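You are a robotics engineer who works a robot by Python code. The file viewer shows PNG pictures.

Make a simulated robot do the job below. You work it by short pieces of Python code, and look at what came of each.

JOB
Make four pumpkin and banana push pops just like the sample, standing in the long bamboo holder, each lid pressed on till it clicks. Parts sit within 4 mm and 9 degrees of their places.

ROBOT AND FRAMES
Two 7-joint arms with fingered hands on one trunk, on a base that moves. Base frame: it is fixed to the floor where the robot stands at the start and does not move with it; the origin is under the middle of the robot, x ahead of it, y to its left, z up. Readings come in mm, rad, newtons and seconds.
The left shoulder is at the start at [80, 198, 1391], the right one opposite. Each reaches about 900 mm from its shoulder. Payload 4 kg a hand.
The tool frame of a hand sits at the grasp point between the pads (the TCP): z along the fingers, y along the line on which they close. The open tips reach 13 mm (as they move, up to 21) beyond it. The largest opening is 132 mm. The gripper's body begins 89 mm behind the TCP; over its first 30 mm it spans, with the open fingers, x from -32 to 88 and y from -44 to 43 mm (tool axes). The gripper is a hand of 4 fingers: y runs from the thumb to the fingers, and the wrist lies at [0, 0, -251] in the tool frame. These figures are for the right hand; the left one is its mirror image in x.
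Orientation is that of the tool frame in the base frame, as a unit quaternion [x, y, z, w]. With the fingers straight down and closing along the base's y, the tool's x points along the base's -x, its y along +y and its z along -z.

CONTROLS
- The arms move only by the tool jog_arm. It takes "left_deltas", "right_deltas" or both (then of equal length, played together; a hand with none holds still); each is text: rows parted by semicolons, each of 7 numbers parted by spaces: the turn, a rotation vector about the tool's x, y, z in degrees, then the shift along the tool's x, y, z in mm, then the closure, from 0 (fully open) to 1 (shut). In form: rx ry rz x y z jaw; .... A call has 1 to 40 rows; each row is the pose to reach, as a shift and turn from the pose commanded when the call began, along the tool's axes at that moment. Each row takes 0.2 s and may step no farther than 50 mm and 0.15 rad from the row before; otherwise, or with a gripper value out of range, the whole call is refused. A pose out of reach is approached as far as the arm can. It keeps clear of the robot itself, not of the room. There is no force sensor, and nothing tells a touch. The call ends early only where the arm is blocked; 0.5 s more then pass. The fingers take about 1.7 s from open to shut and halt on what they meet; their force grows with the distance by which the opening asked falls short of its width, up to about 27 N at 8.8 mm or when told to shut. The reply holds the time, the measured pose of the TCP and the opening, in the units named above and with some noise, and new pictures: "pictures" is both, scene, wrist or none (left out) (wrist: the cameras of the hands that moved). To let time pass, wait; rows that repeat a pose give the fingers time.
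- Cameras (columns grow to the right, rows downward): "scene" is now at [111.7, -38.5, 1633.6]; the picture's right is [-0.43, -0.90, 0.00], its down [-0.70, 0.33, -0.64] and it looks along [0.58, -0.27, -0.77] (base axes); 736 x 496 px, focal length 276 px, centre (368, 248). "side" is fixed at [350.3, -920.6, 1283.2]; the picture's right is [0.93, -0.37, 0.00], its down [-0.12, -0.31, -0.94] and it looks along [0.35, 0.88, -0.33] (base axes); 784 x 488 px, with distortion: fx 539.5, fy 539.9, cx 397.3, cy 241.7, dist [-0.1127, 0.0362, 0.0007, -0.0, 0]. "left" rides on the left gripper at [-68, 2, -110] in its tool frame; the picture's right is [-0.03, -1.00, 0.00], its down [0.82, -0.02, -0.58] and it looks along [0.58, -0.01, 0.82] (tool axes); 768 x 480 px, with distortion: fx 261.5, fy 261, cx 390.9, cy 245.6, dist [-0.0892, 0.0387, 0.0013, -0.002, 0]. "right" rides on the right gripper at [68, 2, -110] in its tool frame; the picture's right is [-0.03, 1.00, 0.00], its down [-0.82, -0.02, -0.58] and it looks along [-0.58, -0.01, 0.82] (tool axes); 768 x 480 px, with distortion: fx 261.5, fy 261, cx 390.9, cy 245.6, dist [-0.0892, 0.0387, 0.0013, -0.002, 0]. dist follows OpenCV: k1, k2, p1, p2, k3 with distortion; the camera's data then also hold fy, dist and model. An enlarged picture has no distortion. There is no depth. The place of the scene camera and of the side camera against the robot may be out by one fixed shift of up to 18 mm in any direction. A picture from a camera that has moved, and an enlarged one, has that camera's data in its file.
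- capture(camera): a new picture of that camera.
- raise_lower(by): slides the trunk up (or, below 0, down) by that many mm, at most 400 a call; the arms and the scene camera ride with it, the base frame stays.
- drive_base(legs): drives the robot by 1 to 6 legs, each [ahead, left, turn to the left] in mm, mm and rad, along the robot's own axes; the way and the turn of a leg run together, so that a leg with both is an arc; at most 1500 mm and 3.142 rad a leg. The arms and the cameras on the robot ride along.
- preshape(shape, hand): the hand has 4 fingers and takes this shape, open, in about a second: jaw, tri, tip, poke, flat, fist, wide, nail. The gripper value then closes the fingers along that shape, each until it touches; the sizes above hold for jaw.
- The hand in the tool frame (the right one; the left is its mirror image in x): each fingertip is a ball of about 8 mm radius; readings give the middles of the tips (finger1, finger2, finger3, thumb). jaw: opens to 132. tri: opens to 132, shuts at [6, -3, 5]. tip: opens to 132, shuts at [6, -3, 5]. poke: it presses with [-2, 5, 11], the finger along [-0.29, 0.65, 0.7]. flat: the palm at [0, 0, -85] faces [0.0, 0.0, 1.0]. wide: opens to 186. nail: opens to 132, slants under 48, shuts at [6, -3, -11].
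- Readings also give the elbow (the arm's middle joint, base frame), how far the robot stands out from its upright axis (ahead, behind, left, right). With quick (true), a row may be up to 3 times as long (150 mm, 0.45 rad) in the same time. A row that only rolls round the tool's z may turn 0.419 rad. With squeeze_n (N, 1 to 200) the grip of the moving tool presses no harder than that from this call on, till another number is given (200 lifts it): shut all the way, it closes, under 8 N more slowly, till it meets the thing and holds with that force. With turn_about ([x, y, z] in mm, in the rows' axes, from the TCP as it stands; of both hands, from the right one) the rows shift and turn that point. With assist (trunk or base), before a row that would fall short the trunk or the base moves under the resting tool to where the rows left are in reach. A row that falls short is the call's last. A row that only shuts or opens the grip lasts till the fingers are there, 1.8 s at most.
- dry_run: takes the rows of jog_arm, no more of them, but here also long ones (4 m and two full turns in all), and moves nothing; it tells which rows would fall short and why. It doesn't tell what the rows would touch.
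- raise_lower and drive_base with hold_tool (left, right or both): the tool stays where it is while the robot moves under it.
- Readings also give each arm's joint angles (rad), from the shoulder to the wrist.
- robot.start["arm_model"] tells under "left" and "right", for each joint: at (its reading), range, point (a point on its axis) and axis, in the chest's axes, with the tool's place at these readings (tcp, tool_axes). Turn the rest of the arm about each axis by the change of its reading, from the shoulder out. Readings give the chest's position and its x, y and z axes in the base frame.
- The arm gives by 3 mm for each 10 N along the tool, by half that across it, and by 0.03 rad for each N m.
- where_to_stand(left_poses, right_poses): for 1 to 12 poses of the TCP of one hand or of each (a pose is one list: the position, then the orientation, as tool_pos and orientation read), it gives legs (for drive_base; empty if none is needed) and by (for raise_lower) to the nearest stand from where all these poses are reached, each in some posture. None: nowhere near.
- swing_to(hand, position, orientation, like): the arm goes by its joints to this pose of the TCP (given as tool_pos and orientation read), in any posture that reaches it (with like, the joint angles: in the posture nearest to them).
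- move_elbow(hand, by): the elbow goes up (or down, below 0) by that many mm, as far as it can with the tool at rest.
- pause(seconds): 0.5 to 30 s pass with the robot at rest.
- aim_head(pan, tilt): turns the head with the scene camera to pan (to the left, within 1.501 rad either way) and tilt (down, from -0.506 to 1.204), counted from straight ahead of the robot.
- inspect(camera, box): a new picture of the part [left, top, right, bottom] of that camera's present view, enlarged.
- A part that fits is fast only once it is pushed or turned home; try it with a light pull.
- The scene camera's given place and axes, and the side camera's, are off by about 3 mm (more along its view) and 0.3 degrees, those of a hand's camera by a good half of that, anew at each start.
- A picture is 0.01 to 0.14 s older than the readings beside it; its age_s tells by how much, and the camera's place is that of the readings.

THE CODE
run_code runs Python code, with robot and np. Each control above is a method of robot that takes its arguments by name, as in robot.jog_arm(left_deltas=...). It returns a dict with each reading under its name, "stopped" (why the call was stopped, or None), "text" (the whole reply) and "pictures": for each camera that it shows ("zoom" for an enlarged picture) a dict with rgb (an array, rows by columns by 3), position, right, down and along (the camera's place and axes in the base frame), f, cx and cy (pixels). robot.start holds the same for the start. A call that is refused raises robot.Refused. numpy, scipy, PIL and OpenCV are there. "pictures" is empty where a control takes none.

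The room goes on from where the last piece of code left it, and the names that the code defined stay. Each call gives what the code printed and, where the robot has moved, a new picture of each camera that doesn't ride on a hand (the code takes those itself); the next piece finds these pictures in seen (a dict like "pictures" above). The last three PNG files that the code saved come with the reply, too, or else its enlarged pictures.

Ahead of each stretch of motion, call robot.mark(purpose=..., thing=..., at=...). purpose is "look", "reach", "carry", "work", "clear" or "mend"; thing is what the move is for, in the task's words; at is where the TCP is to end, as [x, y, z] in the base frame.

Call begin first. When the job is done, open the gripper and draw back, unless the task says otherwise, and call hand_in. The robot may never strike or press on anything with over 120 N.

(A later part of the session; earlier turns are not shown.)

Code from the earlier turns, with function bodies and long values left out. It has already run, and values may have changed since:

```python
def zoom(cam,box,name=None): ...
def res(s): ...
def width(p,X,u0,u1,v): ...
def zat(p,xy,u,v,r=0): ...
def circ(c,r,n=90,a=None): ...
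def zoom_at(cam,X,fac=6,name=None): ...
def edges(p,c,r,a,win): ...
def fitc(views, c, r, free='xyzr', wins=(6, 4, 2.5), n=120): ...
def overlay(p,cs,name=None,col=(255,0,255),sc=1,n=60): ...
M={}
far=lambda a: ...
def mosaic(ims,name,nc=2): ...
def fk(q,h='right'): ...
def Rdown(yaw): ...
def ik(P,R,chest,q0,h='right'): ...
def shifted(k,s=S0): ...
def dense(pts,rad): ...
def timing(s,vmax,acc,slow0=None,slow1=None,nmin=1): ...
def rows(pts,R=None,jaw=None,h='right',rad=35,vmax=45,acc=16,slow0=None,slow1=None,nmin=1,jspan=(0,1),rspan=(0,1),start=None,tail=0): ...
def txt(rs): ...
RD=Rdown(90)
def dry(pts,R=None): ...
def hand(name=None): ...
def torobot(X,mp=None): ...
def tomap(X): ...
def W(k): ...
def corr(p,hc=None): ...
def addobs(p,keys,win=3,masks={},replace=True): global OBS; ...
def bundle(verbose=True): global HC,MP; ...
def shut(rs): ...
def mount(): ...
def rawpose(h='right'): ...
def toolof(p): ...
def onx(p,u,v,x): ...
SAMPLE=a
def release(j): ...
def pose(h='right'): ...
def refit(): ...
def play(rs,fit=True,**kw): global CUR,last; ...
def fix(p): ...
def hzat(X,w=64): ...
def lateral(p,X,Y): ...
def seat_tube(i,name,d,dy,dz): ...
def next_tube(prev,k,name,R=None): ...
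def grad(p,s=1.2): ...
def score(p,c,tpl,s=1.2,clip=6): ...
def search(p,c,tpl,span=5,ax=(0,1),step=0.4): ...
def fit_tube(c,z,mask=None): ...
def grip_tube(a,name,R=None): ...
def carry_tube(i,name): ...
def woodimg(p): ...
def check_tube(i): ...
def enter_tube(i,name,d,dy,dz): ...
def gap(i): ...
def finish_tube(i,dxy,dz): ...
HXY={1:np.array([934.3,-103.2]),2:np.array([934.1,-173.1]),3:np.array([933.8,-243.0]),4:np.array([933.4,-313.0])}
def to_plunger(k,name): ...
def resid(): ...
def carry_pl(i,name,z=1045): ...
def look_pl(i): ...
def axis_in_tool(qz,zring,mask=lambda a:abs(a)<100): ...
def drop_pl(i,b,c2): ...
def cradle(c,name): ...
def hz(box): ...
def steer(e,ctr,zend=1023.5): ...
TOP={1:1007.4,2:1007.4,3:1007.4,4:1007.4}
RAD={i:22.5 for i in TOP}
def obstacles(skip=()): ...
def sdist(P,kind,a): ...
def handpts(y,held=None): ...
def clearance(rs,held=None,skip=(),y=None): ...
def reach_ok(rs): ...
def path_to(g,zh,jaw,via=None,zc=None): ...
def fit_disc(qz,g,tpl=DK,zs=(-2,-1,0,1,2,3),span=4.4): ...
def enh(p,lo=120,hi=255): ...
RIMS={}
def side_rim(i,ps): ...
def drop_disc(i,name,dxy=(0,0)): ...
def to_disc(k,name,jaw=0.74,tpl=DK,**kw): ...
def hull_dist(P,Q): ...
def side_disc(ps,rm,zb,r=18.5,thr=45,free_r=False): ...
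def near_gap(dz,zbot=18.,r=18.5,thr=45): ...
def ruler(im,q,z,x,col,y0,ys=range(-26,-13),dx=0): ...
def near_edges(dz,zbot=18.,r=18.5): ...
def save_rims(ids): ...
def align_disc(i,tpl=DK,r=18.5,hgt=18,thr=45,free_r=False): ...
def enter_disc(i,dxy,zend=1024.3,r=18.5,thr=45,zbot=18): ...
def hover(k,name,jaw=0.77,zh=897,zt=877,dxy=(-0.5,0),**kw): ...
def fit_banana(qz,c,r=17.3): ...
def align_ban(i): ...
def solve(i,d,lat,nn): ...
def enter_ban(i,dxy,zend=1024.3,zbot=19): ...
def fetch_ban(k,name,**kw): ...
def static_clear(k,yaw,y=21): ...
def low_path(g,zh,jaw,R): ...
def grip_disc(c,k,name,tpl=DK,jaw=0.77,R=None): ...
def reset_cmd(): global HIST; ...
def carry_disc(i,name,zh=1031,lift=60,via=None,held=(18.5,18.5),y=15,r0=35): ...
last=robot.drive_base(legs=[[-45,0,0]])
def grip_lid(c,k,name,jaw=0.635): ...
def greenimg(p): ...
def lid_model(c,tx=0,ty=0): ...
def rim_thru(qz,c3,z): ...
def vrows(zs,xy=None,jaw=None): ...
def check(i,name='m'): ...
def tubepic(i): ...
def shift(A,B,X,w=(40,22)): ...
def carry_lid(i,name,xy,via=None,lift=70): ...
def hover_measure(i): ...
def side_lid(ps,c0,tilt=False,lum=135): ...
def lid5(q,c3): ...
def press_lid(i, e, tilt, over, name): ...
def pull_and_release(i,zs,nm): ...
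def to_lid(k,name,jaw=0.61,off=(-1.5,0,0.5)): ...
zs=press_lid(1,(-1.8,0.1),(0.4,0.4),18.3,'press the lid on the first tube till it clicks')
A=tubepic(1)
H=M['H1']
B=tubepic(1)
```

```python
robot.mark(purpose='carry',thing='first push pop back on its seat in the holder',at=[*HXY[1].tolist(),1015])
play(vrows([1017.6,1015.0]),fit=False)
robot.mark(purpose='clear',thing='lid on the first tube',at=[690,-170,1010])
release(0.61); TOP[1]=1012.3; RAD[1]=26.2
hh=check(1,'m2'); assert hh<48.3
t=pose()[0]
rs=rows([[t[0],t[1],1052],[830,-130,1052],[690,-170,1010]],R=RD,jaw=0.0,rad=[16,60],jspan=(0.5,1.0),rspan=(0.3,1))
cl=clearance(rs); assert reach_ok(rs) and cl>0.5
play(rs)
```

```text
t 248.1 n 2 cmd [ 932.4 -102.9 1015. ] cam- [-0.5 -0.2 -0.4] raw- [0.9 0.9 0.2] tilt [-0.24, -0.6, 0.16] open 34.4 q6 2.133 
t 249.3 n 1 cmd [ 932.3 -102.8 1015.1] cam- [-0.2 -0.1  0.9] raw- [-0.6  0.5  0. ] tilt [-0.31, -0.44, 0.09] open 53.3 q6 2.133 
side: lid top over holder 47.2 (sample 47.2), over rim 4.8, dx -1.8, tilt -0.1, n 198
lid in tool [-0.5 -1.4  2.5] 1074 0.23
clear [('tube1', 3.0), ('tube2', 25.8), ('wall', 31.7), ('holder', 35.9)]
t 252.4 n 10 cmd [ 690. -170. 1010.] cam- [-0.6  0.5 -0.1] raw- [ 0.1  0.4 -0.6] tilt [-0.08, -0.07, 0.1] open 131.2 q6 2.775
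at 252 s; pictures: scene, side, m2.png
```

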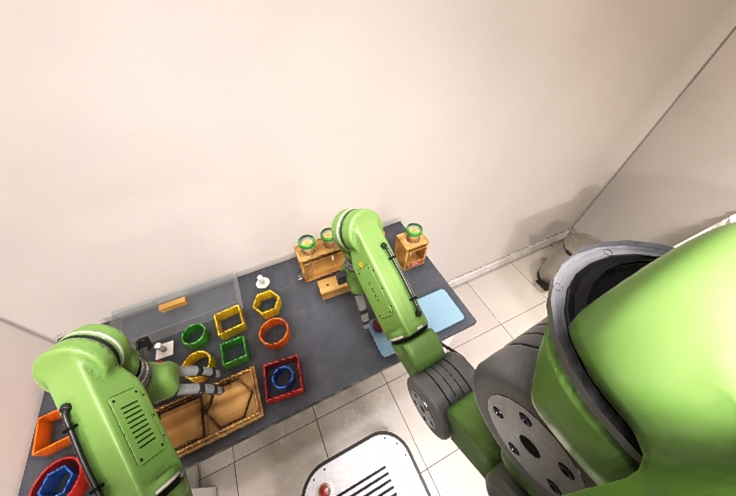

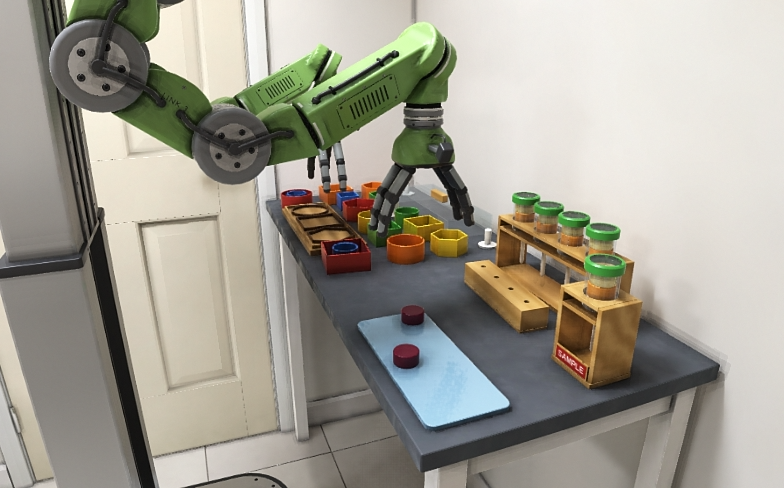

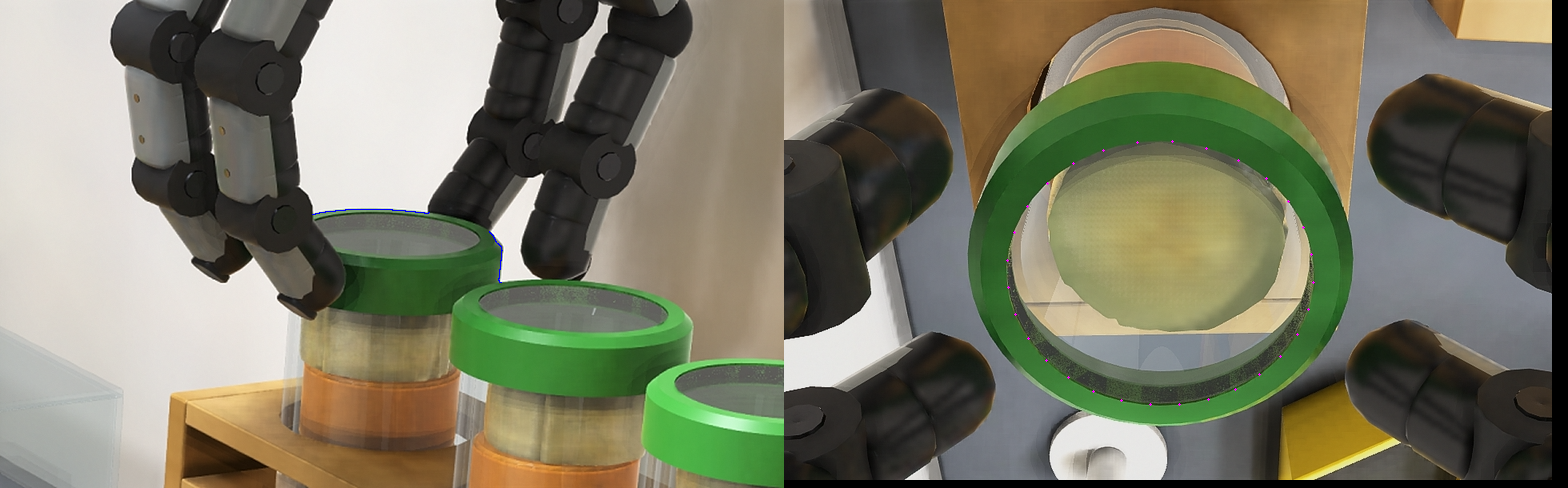

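```python
for i in (1,2,3,4):
    H=M['H%d'%i]; p=zoom_at('side',RIMS[i],fac=8)
    c,sc=search(p,RIMS[i]+[0,0,5],[(0,20.5,None)],2.5,ax=(0,2))
    o=side_lid(p,RIMS[i]+[0,0,5],tilt=True)
    print(i,'window',c-H[:3],'outline',o[0]-H[:3],'tilt',np.round(side_lid.tilt,1),o[2])
p=zoom_at('side',np.array(SAMPLE[:3]),fac=8); o=side_lid(p,np.array(SAMPLE[:3]),tilt=True); print('sample',o[0],side_lid.tilt)
a=zoom('side',[470,175,680,306]); b=zoom('side',[460,225,720,400]); c_=zoom('side',[545,235,665,310]); d=robot.capture(camera='right')['pictures']['right']
mosaic([a['rgb'],b['rgb'],c_['rgb'],d['rgb']],'m')
print({k:last[k] for k in last if 'opening' in k})
```

```text
1 window [-0.7  0.  47.4] outline [-0.4  0.  47.3] tilt [ 0.2 -0.1] 432
2 window [-0.4  0.  47.3] outline [-0.2  0.  47.2] tilt [ 0.  -0.1] 371
3 window [-1.5  0.  47.5] outline [-1.1  0.  47.6] tilt [ 0.1 -0.1] 449
4 window [-1.9  0.  47.9] outline [-1.6  0.  48. ] tilt [ 0.1 -0. ] 595
sample [ 842.3 -419.9 1029. ] [ 0.1 -0.2]
{'left_opening': 131.9, 'right_opening': 131.2}
at 252 s; pictures: m.png
```

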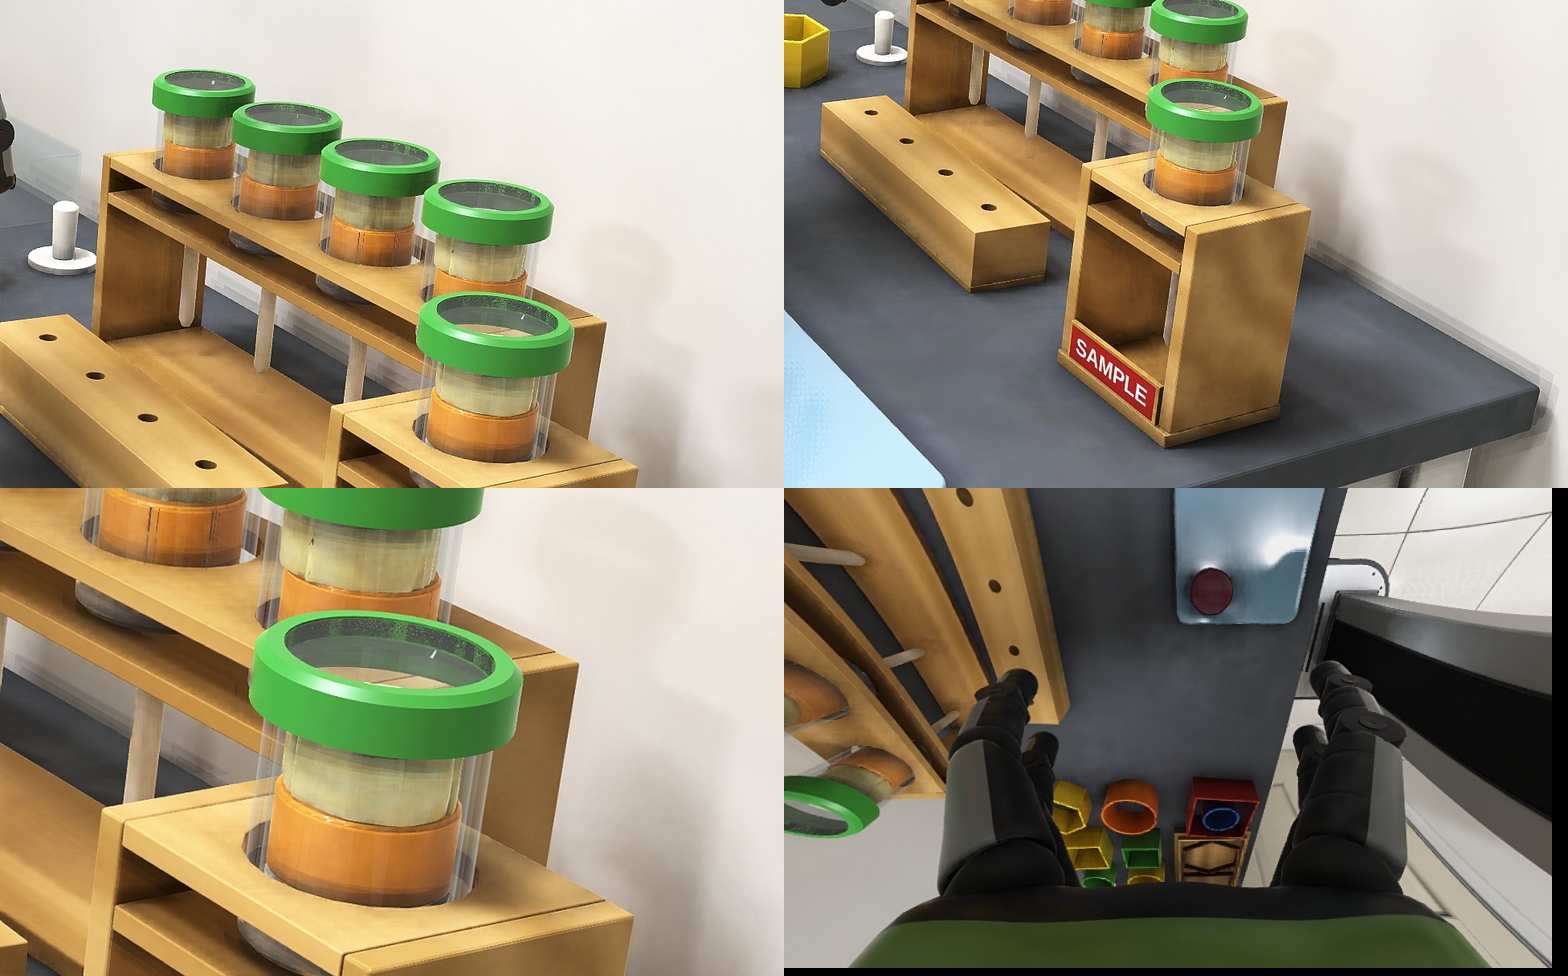

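Request:
hand_in()

```text
Handed in.
```

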